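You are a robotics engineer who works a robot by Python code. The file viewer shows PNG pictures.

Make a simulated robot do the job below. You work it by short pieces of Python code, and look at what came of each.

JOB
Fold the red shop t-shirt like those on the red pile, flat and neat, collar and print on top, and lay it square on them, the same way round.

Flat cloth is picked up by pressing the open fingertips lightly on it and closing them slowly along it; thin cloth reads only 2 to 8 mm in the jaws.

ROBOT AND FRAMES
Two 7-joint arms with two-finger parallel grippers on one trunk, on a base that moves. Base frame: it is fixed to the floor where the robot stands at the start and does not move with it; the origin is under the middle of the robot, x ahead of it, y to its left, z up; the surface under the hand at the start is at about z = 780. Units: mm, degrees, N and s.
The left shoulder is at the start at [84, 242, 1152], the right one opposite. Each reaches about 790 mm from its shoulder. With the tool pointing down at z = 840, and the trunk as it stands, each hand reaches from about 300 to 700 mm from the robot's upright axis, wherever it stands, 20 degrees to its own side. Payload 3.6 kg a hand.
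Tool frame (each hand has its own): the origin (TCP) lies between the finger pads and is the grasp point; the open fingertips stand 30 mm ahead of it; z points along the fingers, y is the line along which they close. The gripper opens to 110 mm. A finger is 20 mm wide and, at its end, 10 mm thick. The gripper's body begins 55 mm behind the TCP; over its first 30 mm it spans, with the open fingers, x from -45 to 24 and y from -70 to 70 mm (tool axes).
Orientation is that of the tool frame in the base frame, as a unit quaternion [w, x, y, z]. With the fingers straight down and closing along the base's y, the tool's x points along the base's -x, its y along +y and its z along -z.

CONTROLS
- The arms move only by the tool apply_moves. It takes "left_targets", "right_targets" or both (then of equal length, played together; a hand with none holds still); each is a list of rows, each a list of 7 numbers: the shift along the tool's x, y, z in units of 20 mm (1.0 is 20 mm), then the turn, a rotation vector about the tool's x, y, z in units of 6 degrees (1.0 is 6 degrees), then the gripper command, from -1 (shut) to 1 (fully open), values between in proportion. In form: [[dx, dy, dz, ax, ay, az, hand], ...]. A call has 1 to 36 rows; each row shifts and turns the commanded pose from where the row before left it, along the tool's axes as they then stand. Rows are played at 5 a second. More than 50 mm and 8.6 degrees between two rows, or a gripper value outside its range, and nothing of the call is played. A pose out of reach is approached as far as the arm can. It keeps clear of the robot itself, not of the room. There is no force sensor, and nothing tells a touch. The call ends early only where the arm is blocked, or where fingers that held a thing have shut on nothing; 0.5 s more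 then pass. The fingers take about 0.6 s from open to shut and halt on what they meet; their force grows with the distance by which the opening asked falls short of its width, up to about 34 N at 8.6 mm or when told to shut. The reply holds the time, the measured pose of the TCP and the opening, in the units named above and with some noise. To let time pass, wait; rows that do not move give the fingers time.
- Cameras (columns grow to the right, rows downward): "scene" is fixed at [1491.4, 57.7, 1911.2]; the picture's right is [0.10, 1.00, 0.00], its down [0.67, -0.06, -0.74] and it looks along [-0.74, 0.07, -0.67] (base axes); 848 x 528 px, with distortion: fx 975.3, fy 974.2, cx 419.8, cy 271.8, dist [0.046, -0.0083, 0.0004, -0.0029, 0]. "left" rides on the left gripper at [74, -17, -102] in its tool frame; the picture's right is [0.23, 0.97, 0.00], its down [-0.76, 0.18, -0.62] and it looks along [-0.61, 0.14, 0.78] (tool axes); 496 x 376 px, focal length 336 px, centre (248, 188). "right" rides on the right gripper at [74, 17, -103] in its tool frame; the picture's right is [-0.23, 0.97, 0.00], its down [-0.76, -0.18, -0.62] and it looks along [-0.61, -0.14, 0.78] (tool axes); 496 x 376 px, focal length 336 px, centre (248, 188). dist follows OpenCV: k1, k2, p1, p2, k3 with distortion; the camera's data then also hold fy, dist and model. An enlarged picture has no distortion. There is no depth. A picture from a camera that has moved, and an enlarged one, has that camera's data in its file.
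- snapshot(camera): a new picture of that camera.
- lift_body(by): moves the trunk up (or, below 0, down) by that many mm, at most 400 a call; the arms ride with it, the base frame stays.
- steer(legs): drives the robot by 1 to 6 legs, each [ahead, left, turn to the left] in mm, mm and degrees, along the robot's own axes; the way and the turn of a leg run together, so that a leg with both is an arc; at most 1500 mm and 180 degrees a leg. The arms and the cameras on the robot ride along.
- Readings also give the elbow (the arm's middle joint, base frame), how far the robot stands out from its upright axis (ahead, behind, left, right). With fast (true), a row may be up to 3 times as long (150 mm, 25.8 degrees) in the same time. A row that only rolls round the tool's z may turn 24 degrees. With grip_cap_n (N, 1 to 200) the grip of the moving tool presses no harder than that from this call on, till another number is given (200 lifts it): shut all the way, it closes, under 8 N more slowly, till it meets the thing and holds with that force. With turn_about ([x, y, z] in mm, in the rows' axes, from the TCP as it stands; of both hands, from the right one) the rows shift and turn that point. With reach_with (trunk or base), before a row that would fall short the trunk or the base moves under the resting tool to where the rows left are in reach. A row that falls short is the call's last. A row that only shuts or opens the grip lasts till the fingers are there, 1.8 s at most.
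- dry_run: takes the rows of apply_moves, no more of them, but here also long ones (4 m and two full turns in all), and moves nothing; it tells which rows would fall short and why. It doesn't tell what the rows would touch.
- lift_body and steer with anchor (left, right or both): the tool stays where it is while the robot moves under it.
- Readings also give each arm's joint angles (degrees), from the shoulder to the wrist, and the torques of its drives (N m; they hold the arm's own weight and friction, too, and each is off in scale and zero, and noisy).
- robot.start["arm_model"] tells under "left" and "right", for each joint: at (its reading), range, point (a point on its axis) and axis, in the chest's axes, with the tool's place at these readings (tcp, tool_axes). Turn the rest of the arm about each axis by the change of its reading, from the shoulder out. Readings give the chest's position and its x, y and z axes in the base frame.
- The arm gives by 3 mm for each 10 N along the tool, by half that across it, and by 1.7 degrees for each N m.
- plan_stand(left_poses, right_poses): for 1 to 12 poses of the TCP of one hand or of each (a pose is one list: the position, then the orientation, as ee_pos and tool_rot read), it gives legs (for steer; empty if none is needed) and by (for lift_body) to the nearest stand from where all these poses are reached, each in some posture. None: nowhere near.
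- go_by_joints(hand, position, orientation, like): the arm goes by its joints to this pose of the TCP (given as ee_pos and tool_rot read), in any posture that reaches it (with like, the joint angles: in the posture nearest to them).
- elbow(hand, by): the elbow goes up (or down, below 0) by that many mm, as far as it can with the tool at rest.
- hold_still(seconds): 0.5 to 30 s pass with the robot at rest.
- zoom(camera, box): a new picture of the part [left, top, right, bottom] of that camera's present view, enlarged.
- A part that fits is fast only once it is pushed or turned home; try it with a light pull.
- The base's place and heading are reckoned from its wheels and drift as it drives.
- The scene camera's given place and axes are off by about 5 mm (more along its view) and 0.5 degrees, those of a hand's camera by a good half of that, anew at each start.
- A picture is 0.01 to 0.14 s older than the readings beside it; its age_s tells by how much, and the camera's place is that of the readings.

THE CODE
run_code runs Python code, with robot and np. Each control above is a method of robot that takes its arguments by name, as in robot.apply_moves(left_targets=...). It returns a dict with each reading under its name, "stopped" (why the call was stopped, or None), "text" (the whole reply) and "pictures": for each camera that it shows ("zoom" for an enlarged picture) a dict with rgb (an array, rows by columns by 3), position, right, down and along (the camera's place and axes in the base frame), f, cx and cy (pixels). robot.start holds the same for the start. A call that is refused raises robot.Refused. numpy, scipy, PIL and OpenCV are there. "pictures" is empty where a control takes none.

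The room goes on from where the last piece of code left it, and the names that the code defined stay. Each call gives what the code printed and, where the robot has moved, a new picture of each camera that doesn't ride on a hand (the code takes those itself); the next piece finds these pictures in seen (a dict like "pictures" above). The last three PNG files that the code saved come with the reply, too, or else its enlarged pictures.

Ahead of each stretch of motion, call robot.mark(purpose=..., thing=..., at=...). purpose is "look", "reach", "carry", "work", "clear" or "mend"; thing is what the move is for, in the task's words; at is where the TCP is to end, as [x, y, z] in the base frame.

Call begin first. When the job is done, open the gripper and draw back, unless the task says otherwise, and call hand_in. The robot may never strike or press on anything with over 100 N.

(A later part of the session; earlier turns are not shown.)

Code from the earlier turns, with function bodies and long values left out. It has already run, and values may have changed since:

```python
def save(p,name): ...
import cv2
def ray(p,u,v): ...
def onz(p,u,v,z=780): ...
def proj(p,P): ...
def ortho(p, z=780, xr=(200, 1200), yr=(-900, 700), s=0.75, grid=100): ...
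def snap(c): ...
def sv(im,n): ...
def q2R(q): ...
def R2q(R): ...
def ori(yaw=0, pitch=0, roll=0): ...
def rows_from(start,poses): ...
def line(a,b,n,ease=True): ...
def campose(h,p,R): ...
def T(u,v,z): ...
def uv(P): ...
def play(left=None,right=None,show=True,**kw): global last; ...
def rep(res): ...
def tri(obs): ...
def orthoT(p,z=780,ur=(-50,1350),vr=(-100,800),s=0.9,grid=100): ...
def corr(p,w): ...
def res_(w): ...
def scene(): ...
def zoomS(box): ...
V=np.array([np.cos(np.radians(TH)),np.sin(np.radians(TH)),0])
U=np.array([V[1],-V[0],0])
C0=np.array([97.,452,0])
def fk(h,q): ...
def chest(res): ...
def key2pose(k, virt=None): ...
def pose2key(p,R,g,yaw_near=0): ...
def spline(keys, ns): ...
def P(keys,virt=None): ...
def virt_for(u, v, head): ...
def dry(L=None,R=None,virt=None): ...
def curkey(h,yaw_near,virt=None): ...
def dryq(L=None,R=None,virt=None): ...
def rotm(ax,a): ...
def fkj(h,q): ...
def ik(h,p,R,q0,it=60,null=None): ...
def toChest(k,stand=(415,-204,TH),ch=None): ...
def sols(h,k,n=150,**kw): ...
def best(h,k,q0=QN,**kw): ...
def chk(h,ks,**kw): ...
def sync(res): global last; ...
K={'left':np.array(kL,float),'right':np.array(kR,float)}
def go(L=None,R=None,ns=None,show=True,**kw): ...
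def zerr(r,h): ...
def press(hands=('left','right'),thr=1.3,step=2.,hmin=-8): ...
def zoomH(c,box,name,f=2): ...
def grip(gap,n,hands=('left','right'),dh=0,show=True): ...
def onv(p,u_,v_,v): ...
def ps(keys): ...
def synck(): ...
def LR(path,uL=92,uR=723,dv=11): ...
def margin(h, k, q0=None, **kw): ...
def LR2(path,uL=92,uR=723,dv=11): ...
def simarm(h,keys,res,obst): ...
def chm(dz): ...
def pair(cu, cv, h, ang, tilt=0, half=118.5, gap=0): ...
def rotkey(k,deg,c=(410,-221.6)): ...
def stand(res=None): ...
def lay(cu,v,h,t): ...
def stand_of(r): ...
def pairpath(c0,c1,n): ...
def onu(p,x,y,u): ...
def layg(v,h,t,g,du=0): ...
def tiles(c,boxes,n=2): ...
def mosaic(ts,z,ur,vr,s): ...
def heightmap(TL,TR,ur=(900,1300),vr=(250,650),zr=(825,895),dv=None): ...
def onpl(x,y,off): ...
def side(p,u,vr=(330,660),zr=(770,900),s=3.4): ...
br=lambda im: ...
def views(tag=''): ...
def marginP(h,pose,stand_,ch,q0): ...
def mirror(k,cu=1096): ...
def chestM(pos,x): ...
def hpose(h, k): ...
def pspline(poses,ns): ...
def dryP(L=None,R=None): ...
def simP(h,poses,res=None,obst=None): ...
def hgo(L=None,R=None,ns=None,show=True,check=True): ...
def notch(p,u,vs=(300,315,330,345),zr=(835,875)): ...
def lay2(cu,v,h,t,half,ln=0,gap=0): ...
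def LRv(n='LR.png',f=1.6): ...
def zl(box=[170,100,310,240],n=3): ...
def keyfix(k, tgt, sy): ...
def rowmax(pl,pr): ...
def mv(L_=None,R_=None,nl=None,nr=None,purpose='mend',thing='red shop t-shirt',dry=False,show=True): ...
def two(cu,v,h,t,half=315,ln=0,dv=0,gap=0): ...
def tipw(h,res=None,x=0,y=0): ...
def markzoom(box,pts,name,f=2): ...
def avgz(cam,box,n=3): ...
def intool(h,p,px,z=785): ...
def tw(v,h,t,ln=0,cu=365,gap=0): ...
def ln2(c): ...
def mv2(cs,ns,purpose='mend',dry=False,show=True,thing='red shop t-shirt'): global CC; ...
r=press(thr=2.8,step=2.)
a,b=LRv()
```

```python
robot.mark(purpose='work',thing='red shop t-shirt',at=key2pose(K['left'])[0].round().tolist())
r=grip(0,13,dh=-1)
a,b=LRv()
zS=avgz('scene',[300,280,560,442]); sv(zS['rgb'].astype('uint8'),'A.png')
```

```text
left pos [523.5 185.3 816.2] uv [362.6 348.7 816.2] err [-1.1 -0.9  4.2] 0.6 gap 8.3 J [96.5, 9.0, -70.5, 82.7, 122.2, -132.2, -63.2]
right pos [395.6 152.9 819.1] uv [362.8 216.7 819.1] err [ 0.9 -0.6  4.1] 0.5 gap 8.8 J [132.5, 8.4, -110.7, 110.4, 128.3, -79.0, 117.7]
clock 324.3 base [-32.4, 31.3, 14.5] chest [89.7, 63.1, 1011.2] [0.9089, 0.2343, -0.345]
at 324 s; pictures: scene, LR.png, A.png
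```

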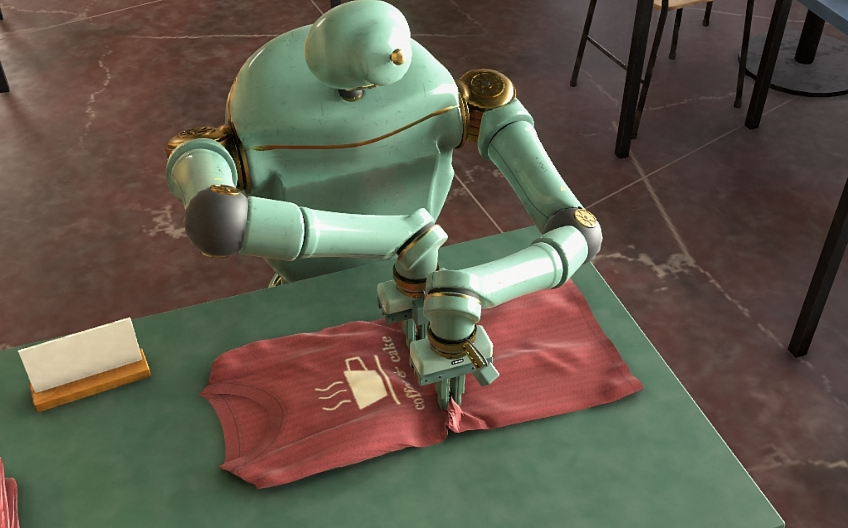

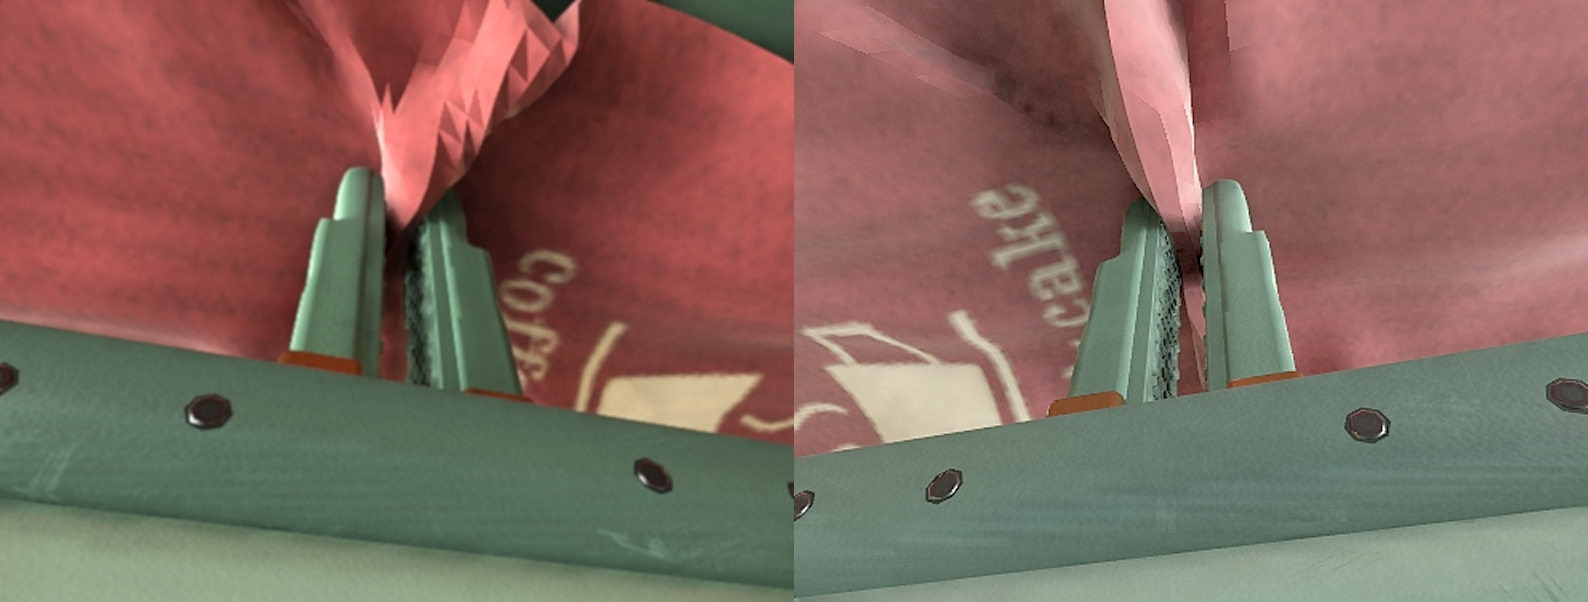

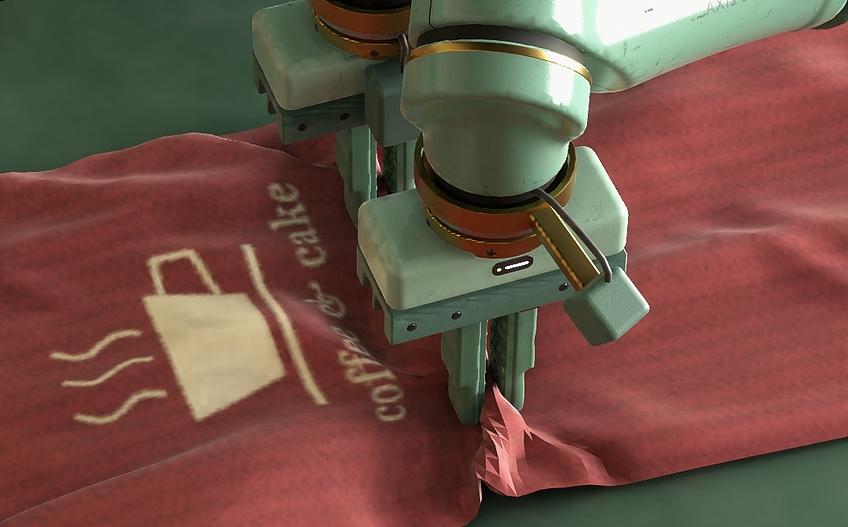

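```python
DHR=3.5; CC=np.array([362,283,2,-90,0,0,67,0.]); print(ln2(CC),K)
r=mv2([(362,283,40,-90,0,0,68.5,0),(362,283,160,-90,0,0,69,0)],[4,7],purpose='work')
if r:
    zS=avgz('scene',[220,180,660,454],1); sv(zS['rgb'].astype('uint8'),'A.png'); a,b=LRv()
```

```text
(array([ 362.,  350.,    2., -180.,    0.,   -0.,    0.]), array([362. , 216. ,   5.5,   0. ,   0. ,   0. ,   0. ])) {'left': array([ 362.,  350.,    2., -180.,    0.,    0.,    0.]), 'right': array([362., 216.,   5.,   0.,   0.,   0.,   0.])}
left 11 25.2 0.0
right 11 25.2 0.0
left pos [526.6 186.9 968.9] uv [361.8 352.1 968.9] err [ 0.   0.2 -1.1] 0.5 gap 7.9 J [119.7, 7.0, -73.9, 73.4, 148.9, -140.6, -57.9]
right pos [394.  153.5 973.4] uv [361.9 215.3 973.4] err [ 1.3  0.5 -0.1] 0.4 gap 8.6 J [148.6, 11.1, -100.7, 102.7, 155.7, -96.4, 114.6]
clock 327.0 base [-32.4, 31.4, 14.5] chest [91.0, 63.6, 1010.7] [0.9082, 0.2341, -0.3468]
at 327 s; pictures: scene, A.png, LR.png
```

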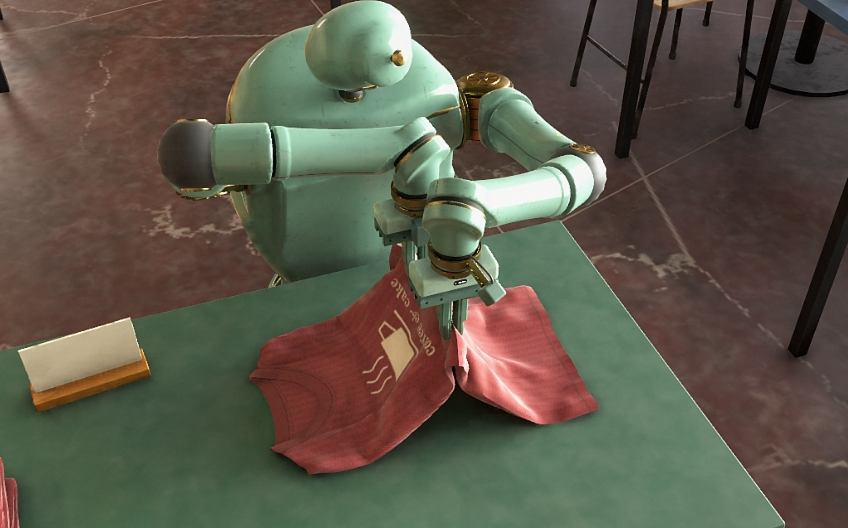

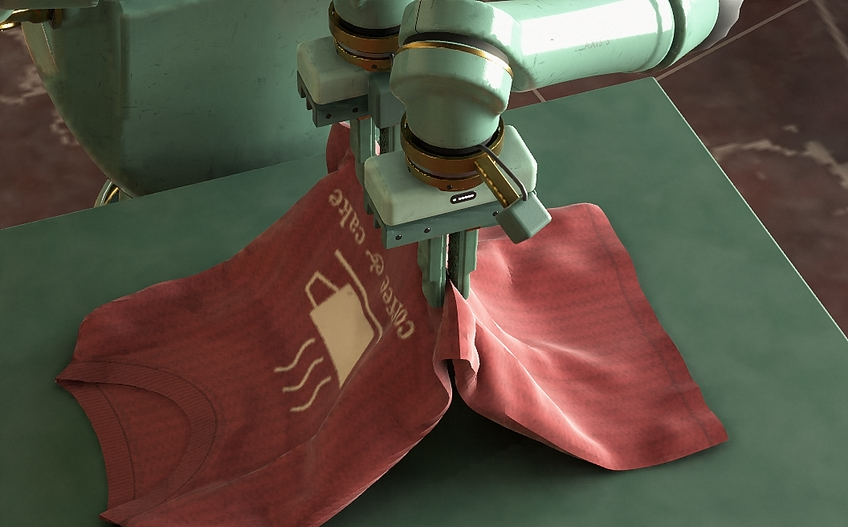

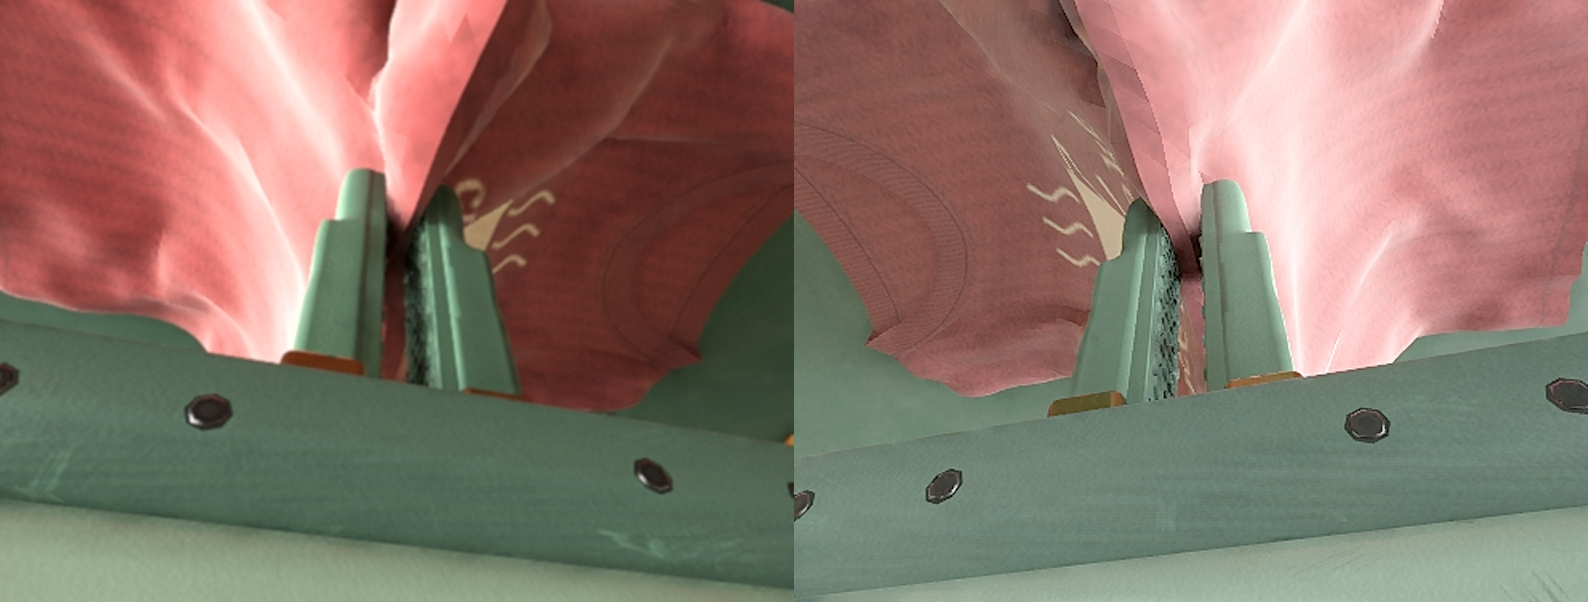

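```python
robot.mark(purpose='work',thing='red shop t-shirt',at=key2pose((362,352,380,-180,0,0,0))[0].round().tolist())
r=robot.lift_body(by=220); print(r['stopped']); sync(r); synck(); rep(r); print(K)
zS=avgz('scene',[200,100,660,440],1); sv(zS['rgb'].astype('uint8'),'A.png'); a,b=LRv()
```

```text
None
left pos [ 526.2  186.7 1187.9] uv [ 361.9  351.6 1187.9] err [0. 0. 0.] 0.0 gap 7.9 J [105.6, -5.9, -69.6, 38.8, 134.9, -140.7, -81.5]
right pos [ 395.3  153.2 1192.1] uv [ 362.5  216.5 1192.1] err [0. 0. 0.] 0.0 gap 8.6 J [130.4, 7.4, -105.9, 84.9, 156.0, -100.7, 102.3]
clock 330.5 base [-32.4, 31.4, 14.5] chest [9.4, 42.6, 1230.4] [0.9622, 0.2481, -0.112]
{'left': array([ 361.86660871,  351.63800633,  377.9       , -180.43265531,
         -0.        ,    0.        ,    0.        ]), 'right': array([ 3.62401195e+02,  2.16468552e+02,  3.82100120e+02, -9.13705214e-02,
       -9.95123708e-02,  1.27809390e-01,  0.00000000e+00])}
at 331 s; pictures: scene, A.png, LR.png
```

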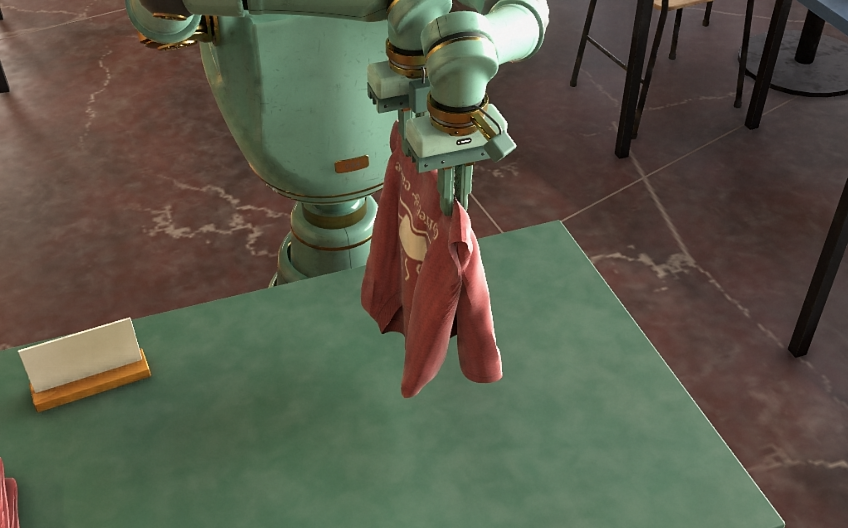

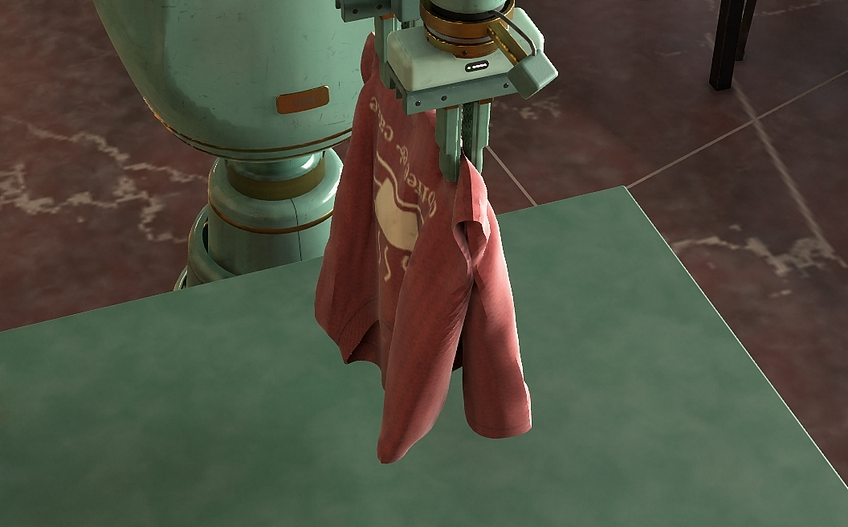

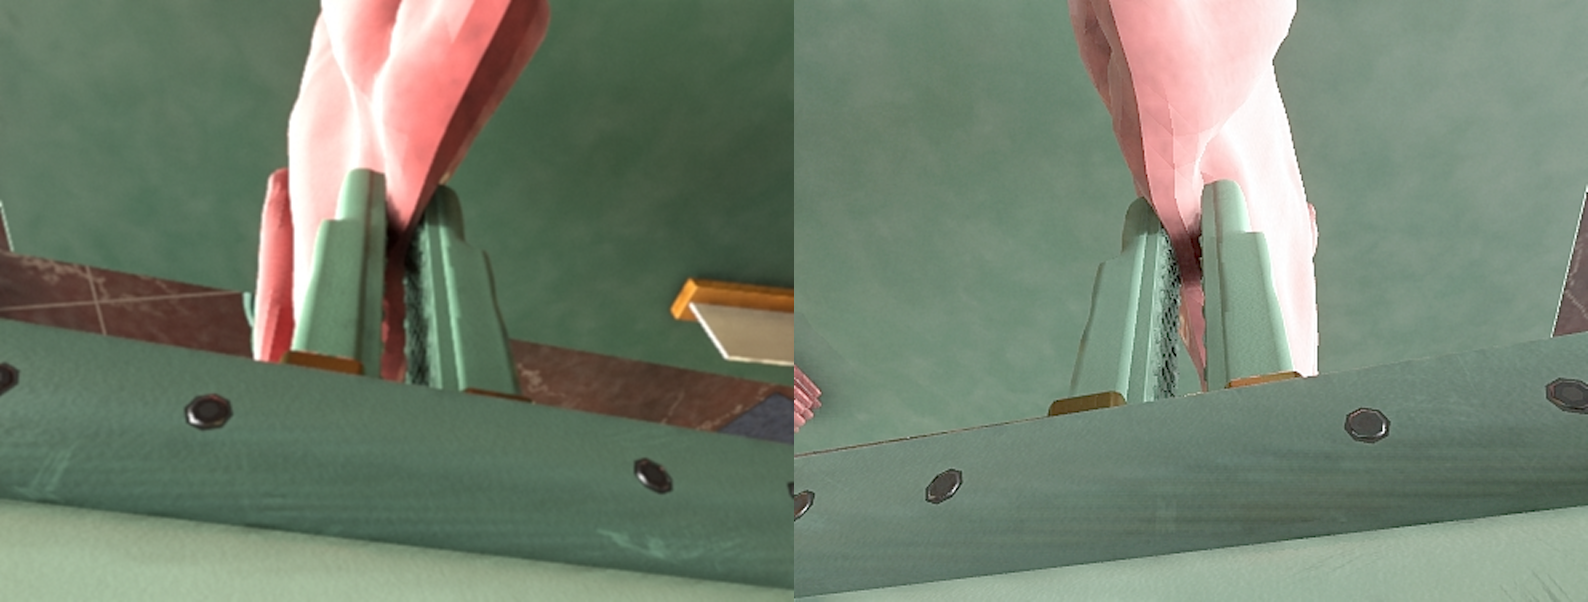

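```python
DHR=4; CC=np.array([362.1,284,378,-90,0,0,68,0.])
r=mv2([(385,350,410,0,8,0,69,0)],[17],purpose='carry')
if r:
    zS=avgz('scene',[230,100,630,430],2); sv(zS['rgb'].astype('uint8'),'A.png'); a,b=LRv()
    def front(p,v,ur=(190,580),zr=(790,1240),s=1.9):
        H=int((zr[1]-zr[0])*s);W=int((ur[1]-ur[0])*s)
        Zz,Uu=np.meshgrid(zr[1]-(np.arange(H)+.5)/s,ur[1]-(np.arange(W)+.5)/s,indexing='ij'); Pw=C0+Uu[...,None]*U+v*V+Zz[...,None]*np.array([0,0,1.])
        q=np.nan_to_num(proj(p,Pw),nan=-1e4).astype('float32'); im=cv2.remap(np.asarray(p['rgb']).astype('uint8'),q[...,0],q[...,1],cv2.INTER_CUBIC); ov=im.copy()
        for z in range(800,zr[1],50): y=int((zr[1]-z)*s); cv2.line(ov,(0,y),(W,y),(255,255,255),1)
        for u_ in range(int(np.ceil(ur[0]/50))*50,ur[1],50): x=int((ur[1]-u_)*s); cv2.line(ov,(x,0),(x,H),(255,255,255),1)
        im=cv2.addWeighted(im,.75,ov,.25,0)
        for z in range(800,zr[1],50): cv2.putText(im,str(z),(2,int((zr[1]-z)*s)),0,.4,(255,255,0),1)
        for u_ in range(int(np.ceil(ur[0]/50))*50,ur[1],50): cv2.putText(im,str(u_),(int((ur[1]-u_)*s),12),0,.4,(255,255,0),1)
        return im
    sv(front(scene(),365),'F.png')
```

```text
left 17 6.9 6.5
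right 17 12.6 6.5
left pos [ 509.3  229.9 1222.1] uv [ 315.9  345.8 1222.1] err [-0.1  0.1  2.4] 0.4 gap 7.7 J [115.9, 8.7, -88.1, 59.1, 140.9, -123.1, 3.8]
right pos [ 542.4   95.6 1224.8] uv [ 454.2  345.2 1224.8] err [-0.6 -0.3  1.1] 0.2 gap 7.7 J [112.6, 12.8, -81.0, 63.4, 138.9, -129.5, 8.6]
clock 336.4 base [-32.4, 31.4, 14.5] chest [9.0, 42.4, 1230.6] [0.9623, 0.2481, -0.1115]
at 337 s; pictures: scene, A.png, LR.png, F.png
```

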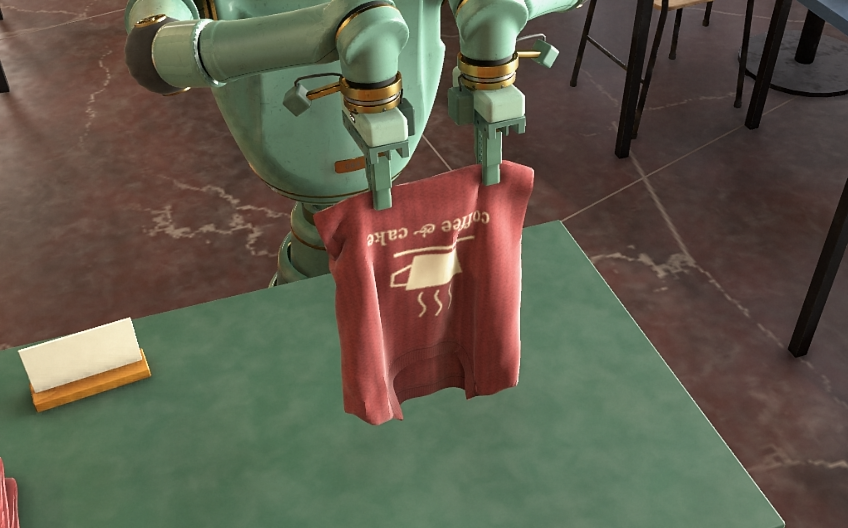

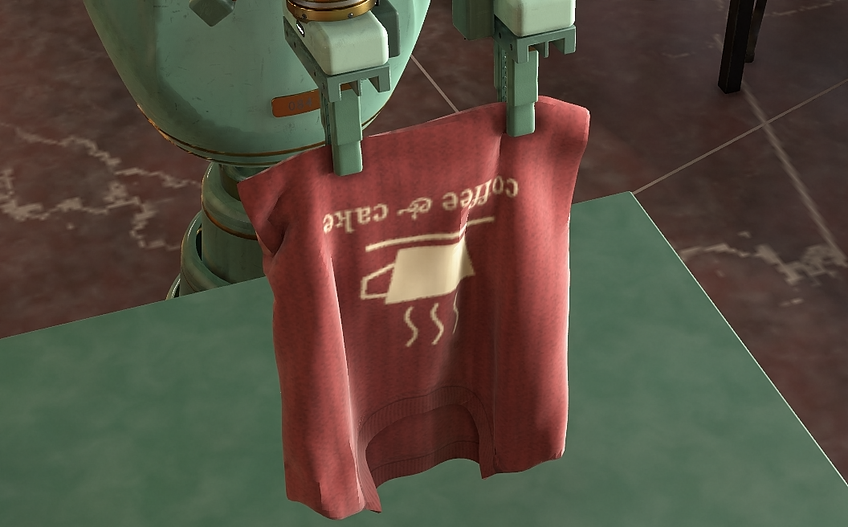

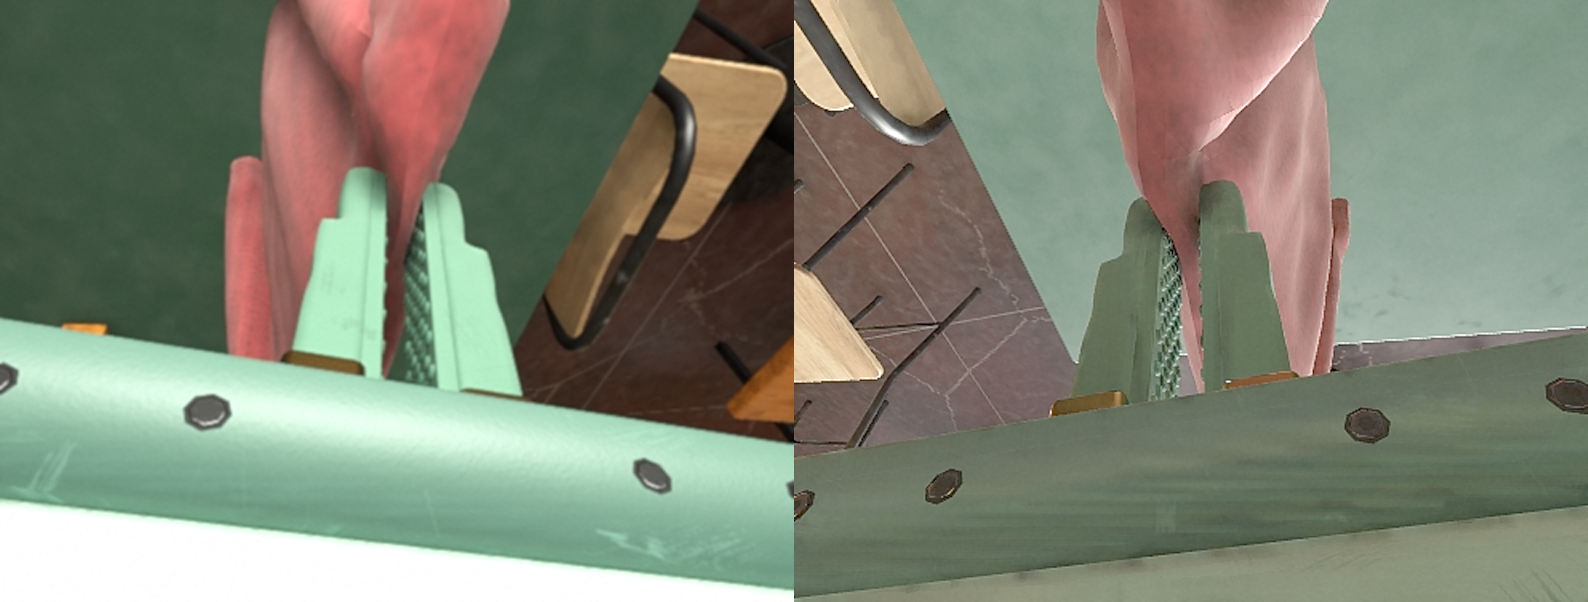

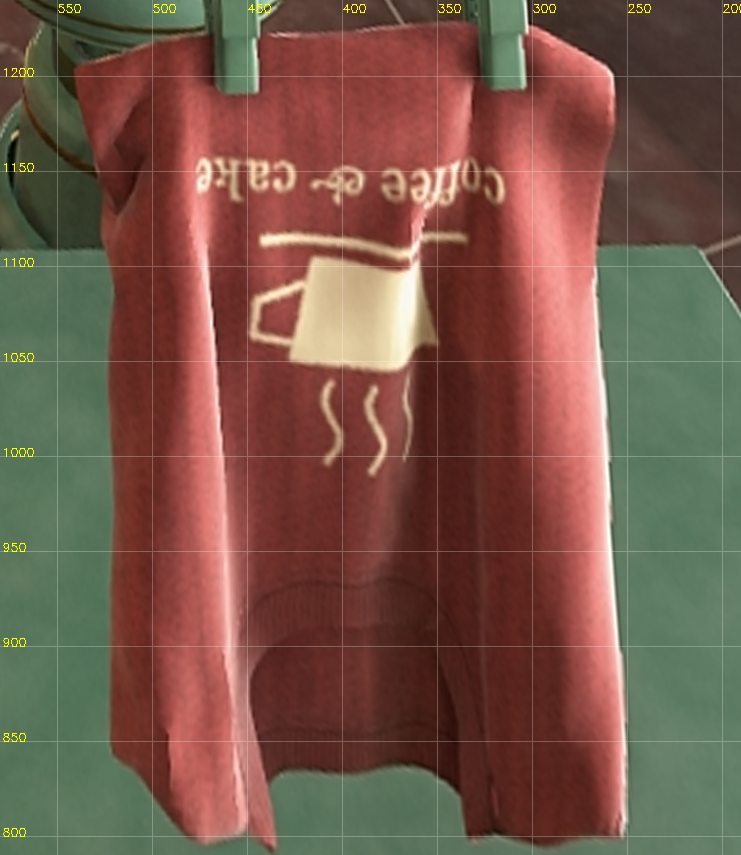

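```python
DR=[(450,430,20),(520,420,30),(625,405,62),(650,375,68),(650,338,68),(612,325,66),(570,298,63),(450,192,55),(352,103,48),(306,65,45),(294,66,46)]
for hd in (14.4,6.2,0,-5):
  for ln in (0,):
    vt=virt_for(985,-162,hd)
    kk=[ln2((1094,v_,h_,0,t_,ln,69,0)) for v_,h_,t_ in DR]
    print(hd,ln,dryq([k[0] for k in kk],[k[1] for k in kk],vt))
    print([ (margin('left',k[0],stand=(985,-162,hd),ch=chm(75))[0],margin('right',k[1],stand=(985,-162,hd),ch=chm(75))[0]) for k in kk])
```

```text
14.4 0 left hand would fall short: row 4, 5 (row 4: joint 2 at its end; short by 41.0 mm and 6.0 degrees; another posture of the arm reaches the last pose)
[(9, 40), (-99, 44), (-99, 44), (-99, 42), (-99, 42), (8, 49), (18, 54), (27, 37), (29, 27), (29, 24), (29, 21)]
6.2 0 every row is in reach
[(27, 34), (22, 27), (23, 27), (19, 22), (19, 22), (28, 33), (32, 40), (38, 46), (38, 34), (37, 30), (37, 28)]
0 0 right hand would fall short: row 4, 5 (row 4: the arm is stretched; short by 18.0 mm and 3.0 degrees; another posture of the arm reaches the last pose)
[(38, 21), (35, -99), (36, -99), (34, -99), (34, -99), (39, 20), (43, 29), (46, 44), (38, 40), (37, 36), (35, 33)]
-5 0 right hand would fall short: row 2, 3, 4, 5 (row 2: the arm is stretched; short by 35.0 mm and 5.0 degrees; another posture of the arm reaches the last pose)
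[(36, 4), (44, -99), (45, -99), (44, -99), (44, -99), (48, -99), (51, 20), (40, 37), (34, 44), (33, 40), (31, 37)]
at 337 s; pictures: scene
```

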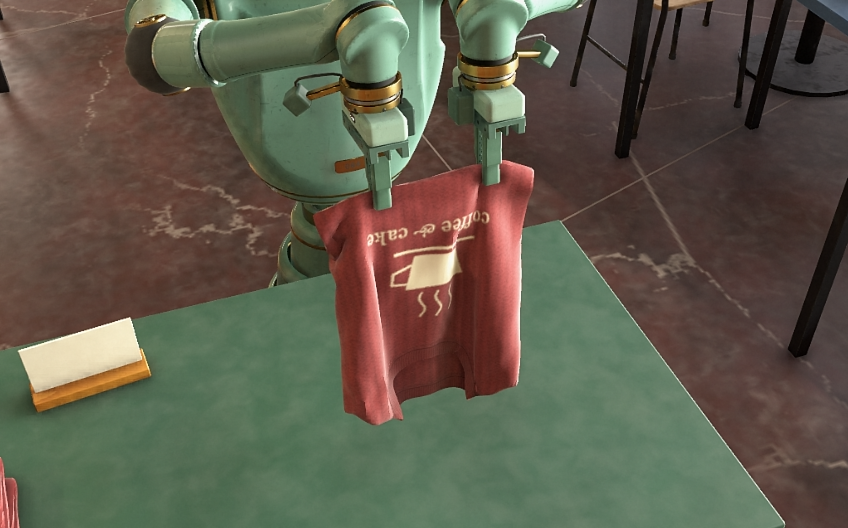

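```python
r=mv2([(385,365,440,0,12,0,69,0)],[4],purpose='carry')
robot.mark(purpose='carry',thing='red shop t-shirt',at=T(1010,440,1250).round().tolist())
r=robot.steer(legs=[[104,-603,-8.3]]); print(r['stopped']); sync(r); synck(); rep(r); print(stand(),K)
a,b=LRv()
sv(np.hstack([br(orthoT(p_,z=840,ur=(880,1320),vr=(200,700),s=1.6,grid=50)) for p_ in (a,b)]),'B.png')
```

```text
left 4 11.6 1.4
right 4 11.6 1.4
left pos [ 521.4  232.9 1251.4] uv [ 315.9  358.2 1251.4] err [-0.5 -0.   2.1] 0.1 gap 7.7 J [118.1, 7.1, -86.5, 55.1, 138.1, -123.2, 1.1]
right pos [ 554.8   98.6 1254.4] uv [ 454.3  357.9 1254.4] err [-0.8 -0.5  1.1] 0.2 gap 7.7 J [115.0, 10.8, -79.7, 58.7, 136.6, -130.0, 5.9]
clock 338.3 base [-32.4, 31.3, 14.5] chest [8.9, 42.5, 1230.6] [0.9623, 0.2481, -0.1115]
None
left pos [ 754.3 -415.4 1251.1] uv [1001.4  426.2 1251.1] err [0. 0. 0.] 0.0 gap 7.7 J [118.0, 7.1, -86.5, 55.2, 138.1, -123.1, 1.2]
right pos [ 767.6 -552.5 1254.2] uv [1137.6  405.7 1254.2] err [0. 0. 0.] 0.0 gap 7.7 J [115.0, 10.7, -79.7, 58.7, 136.5, -130.0, 6.0]
clock 342.1 base [177.2, -533.1, 6.0] chest [219.6, -528.4, 1230.7] [0.9882, 0.1045, -0.1117]
(np.float64(974.9588462022431), np.float64(-162.20141248457406), 6.0) {'left': array([1002.2863114 ,  432.37385671,  441.75879164,  -98.29930826,
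         11.9102454 ,   -1.70227521,    0.        ]), 'right': array([1138.53788031,  411.82395509,  444.84968413,   81.54481939,
         11.81395421,   -1.78259512,    0.        ])}
at 342 s; pictures: scene, LR.png, B.png
```

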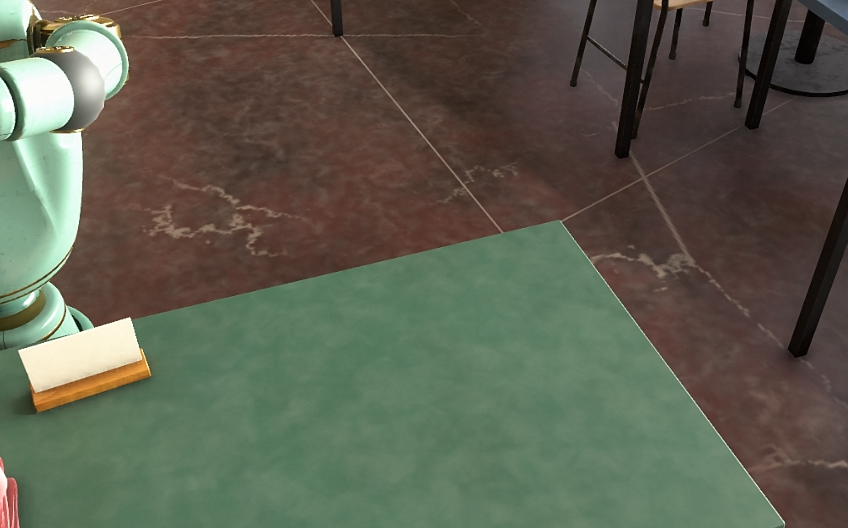

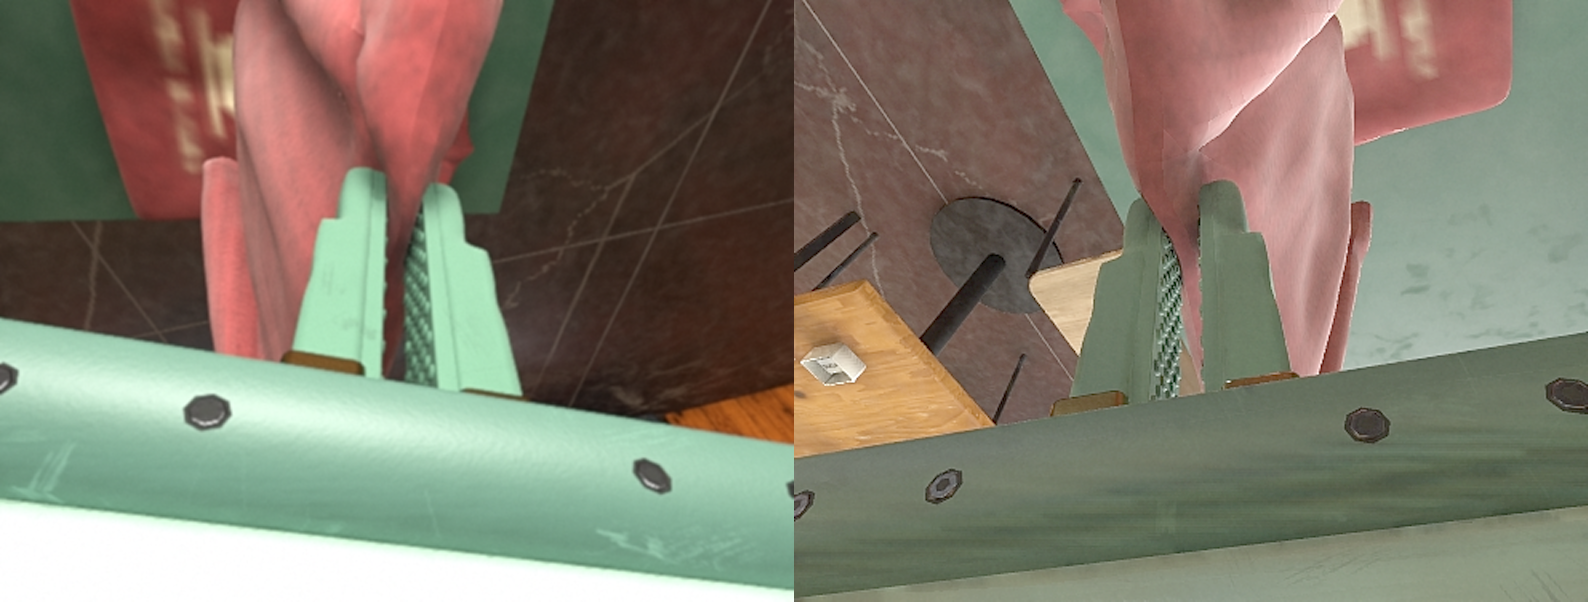

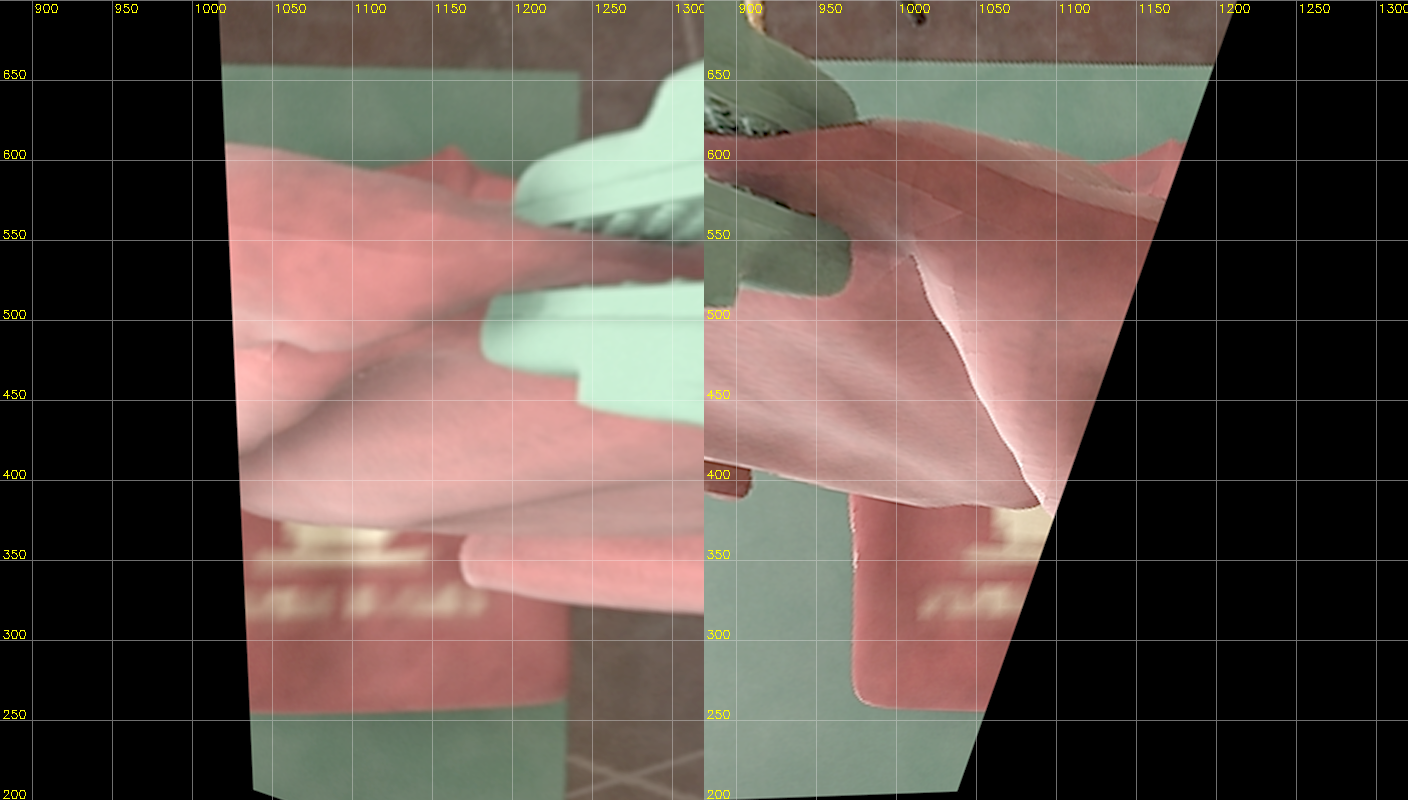

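```python
CU=1094; DHR=3.5
CC=np.array([1070.4,422.1,441.5,-8.5,11.9,0,68.9,0]); print(ln2(CC))
DR=[(520,432,32),(620,408,62),(643,375,68),(643,338,68),(607,325,66),(565,298,63),(445,192,55),(347,103,48),(301,65,45),(288,66,46)]
mv2([(CU,v_,h_,0,t_,0,69,0) for v_,h_,t_ in DR[:4]],[6,6,3,3],dry=True)
kk=[ln2((CU,v_,h_,0,t_,0,69,0)) for v_,h_,t_ in DR]; print(dryq([k[0] for k in kk],[k[1] for k in kk]))
cardN=np.array([T(u_,v_,z_) for u_ in np.linspace(755,935,10) for v_ in (100,125,155) for z_ in (820,860,892)])
for o in simP('left',P([k[0] for k in kk]),obst=cardN): print(o)
```

```text
(array([1002.25680701,  432.28406843,  441.5       ,  -98.5       ,
         11.9       ,   -0.        ,    0.        ]), array([1138.54319299,  411.91593157,  445.        ,   81.5       ,
         11.9       ,    0.        ,    0.        ]))
left 18 21.0 7.0
right 18 21.2 7.0
every row is in reach
every row is in reach
([810.0, 224.0, 1324.0], 372, [114.0, 1.0, -87.0, 47.0, 107.0, -103.0, -4.0])
([807.0, 236.0, 1281.0], 360, [107.0, 2.0, -98.0, 49.0, 66.0, -70.0, 0.0])
([819.0, 236.0, 1254.0], 350, [102.0, -1.0, -103.0, 44.0, 54.0, -61.0, 5.0])
([821.0, 237.0, 1235.0], 341, [99.0, -1.0, -105.0, 43.0, 50.0, -59.0, 8.0])
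([790.0, 243.0, 1241.0], 343, [100.0, 5.0, -104.0, 59.0, 52.0, -70.0, 17.0])
([770.0, 245.0, 1236.0], 341, [99.0, 9.0, -104.0, 72.0, 54.0, -79.0, 25.0])
([751.0, 244.0, 1190.0], 237, [91.0, 12.0, -107.0, 94.0, 57.0, -97.0, 45.0])
([760.0, 232.0, 1137.0], 122, [81.0, 10.0, -111.0, 101.0, 58.0, -107.0, 59.0])
([768.0, 222.0, 1109.0], 70, [76.0, 8.0, -114.0, 103.0, 58.0, -111.0, 65.0])
([770.0, 219.0, 1104.0], 61, [75.0, 7.0, -114.0, 105.0, 58.0, -115.0, 68.0])
at 344 s; pictures: scene
```

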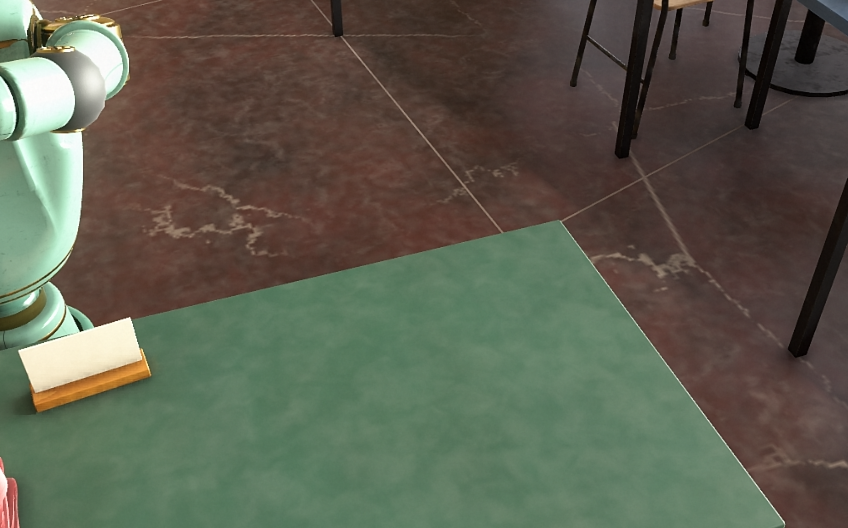

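```python
r=None
for vf,tf in ((666,76),(660,75),(652,72)):
    seq=[(CU,522,434,0,33,0,69,0),(CU,625,415,0,64,0,69,0),(CU,vf,388,0,tf,0,69,0),(CU,vf,340,0,tf,0,69,0)]
    pts=spline([CC]+[np.array(c,float) for c in seq],[6,6,4,4]); kk=[ln2(c) for c in pts]
    t_=dryP(P([k[0] for k in kk]),P([k[1] for k in kk])); print(vf,t_)
    if 'every row' in t_:
        r=mv2(seq,[6,6,4,4],purpose='carry'); break
if r: a,b=LRv()
```

```text
666 every row is in reach
left 20 20.3 6.7
right 20 21.1 6.7
left pos [ 964.3 -386.2 1127.3] uv [1024.2  637.  1127.3] err [-0.1  0.8  0. ] 0.3 gap 7.4 J [96.3, -5.6, -109.3, 32.4, 39.5, -50.8, 13.5]
right pos [ 998.5 -520.4 1131.2] uv [1162.7  637.4 1131.2] err [0.5 0.4 0.4] 0.2 gap 7.0 J [88.4, 1.4, -78.8, 32.4, 26.0, -30.0, -21.5]
clock 348.6 base [177.1, -532.9, 6.0] chest [219.5, -527.8, 1229.9] [0.9882, 0.1046, -0.1122]
at 349 s; pictures: scene, LR.png
```

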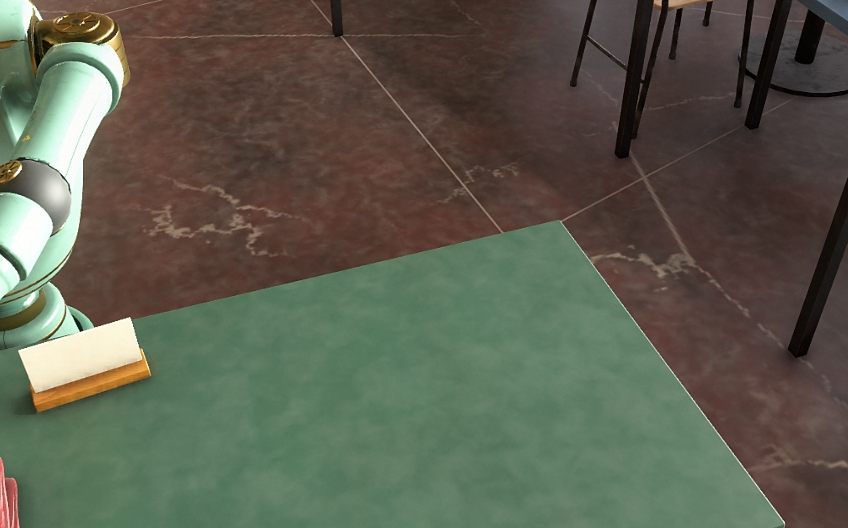

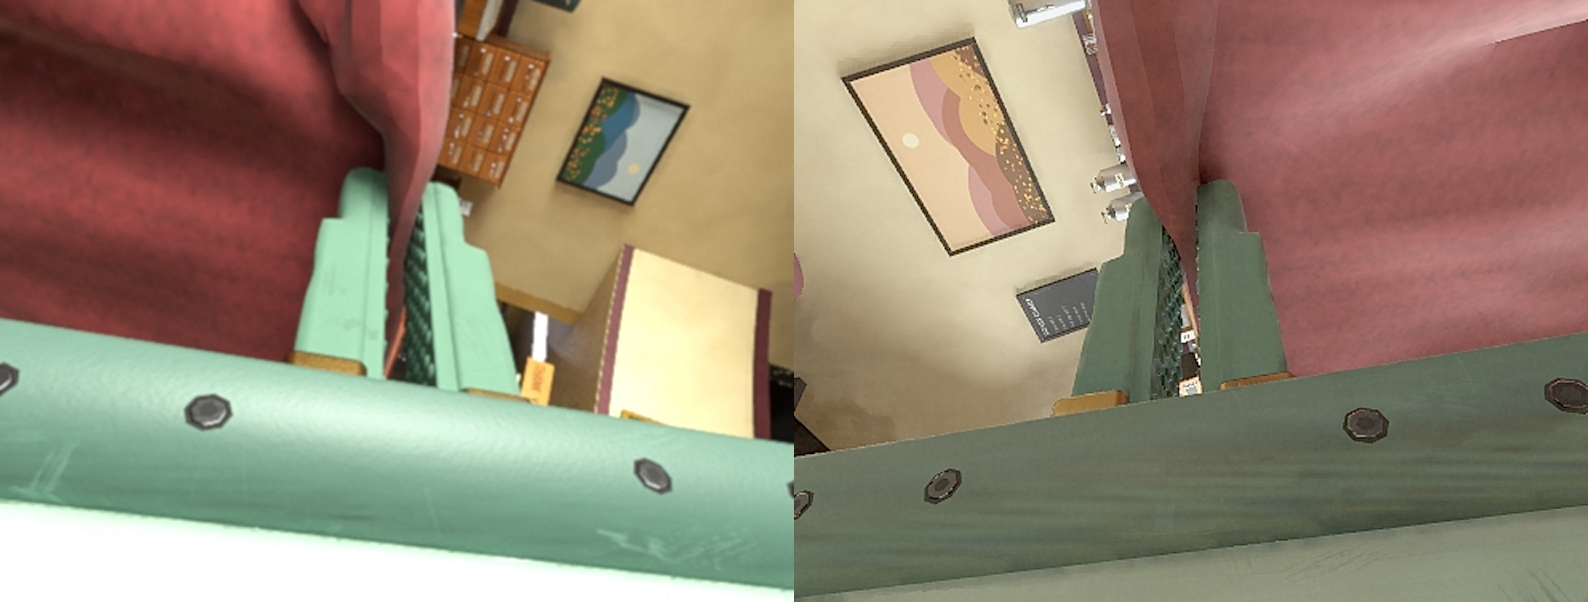

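```python
r=mv2([(CU,v_,h_,0,t_,0,69,0) for v_,h_,t_ in [(615,328,69),(567,298,63),(447,192,55),(347,104,48),(303,69,45)]],[3,3,7,6,4],purpose='carry')
if r:
    a,b=LRv()
    sv(np.hstack([br(orthoT(p_,z=856,ur=(900,1320),vr=(220,700),s=1.7,grid=50)) for p_ in (a,b)]),'B.png')
    print(uv(a['position']),uv(b['position']))
```

```text
left 23 26.8 2.6
right 23 26.8 2.6
left pos [ 620.8 -473.   872.2] uv [1024.7  282.7  872.2] err [0.8 0.5 2. ] 0.6 gap 8.3 J [79.4, 6.8, -116.5, 103.3, 59.6, -109.4, 67.2]
right pos [ 654.  -607.2  875.4] uv [1163.   282.2  875.4] err [0.4 0.1 1.7] 0.5 gap 7.4 J [55.4, 39.7, -87.7, 117.4, 30.8, -85.7, 15.9]
clock 355.1 base [177.2, -532.9, 6.0] chest [219.0, -527.7, 1231.0] [0.9883, 0.1046, -0.111]
[951.97812496 197.01964265 932.        ] [1237.39430362  197.09009965  935.7       ]
at 355 s; pictures: scene, LR.png, B.png
```

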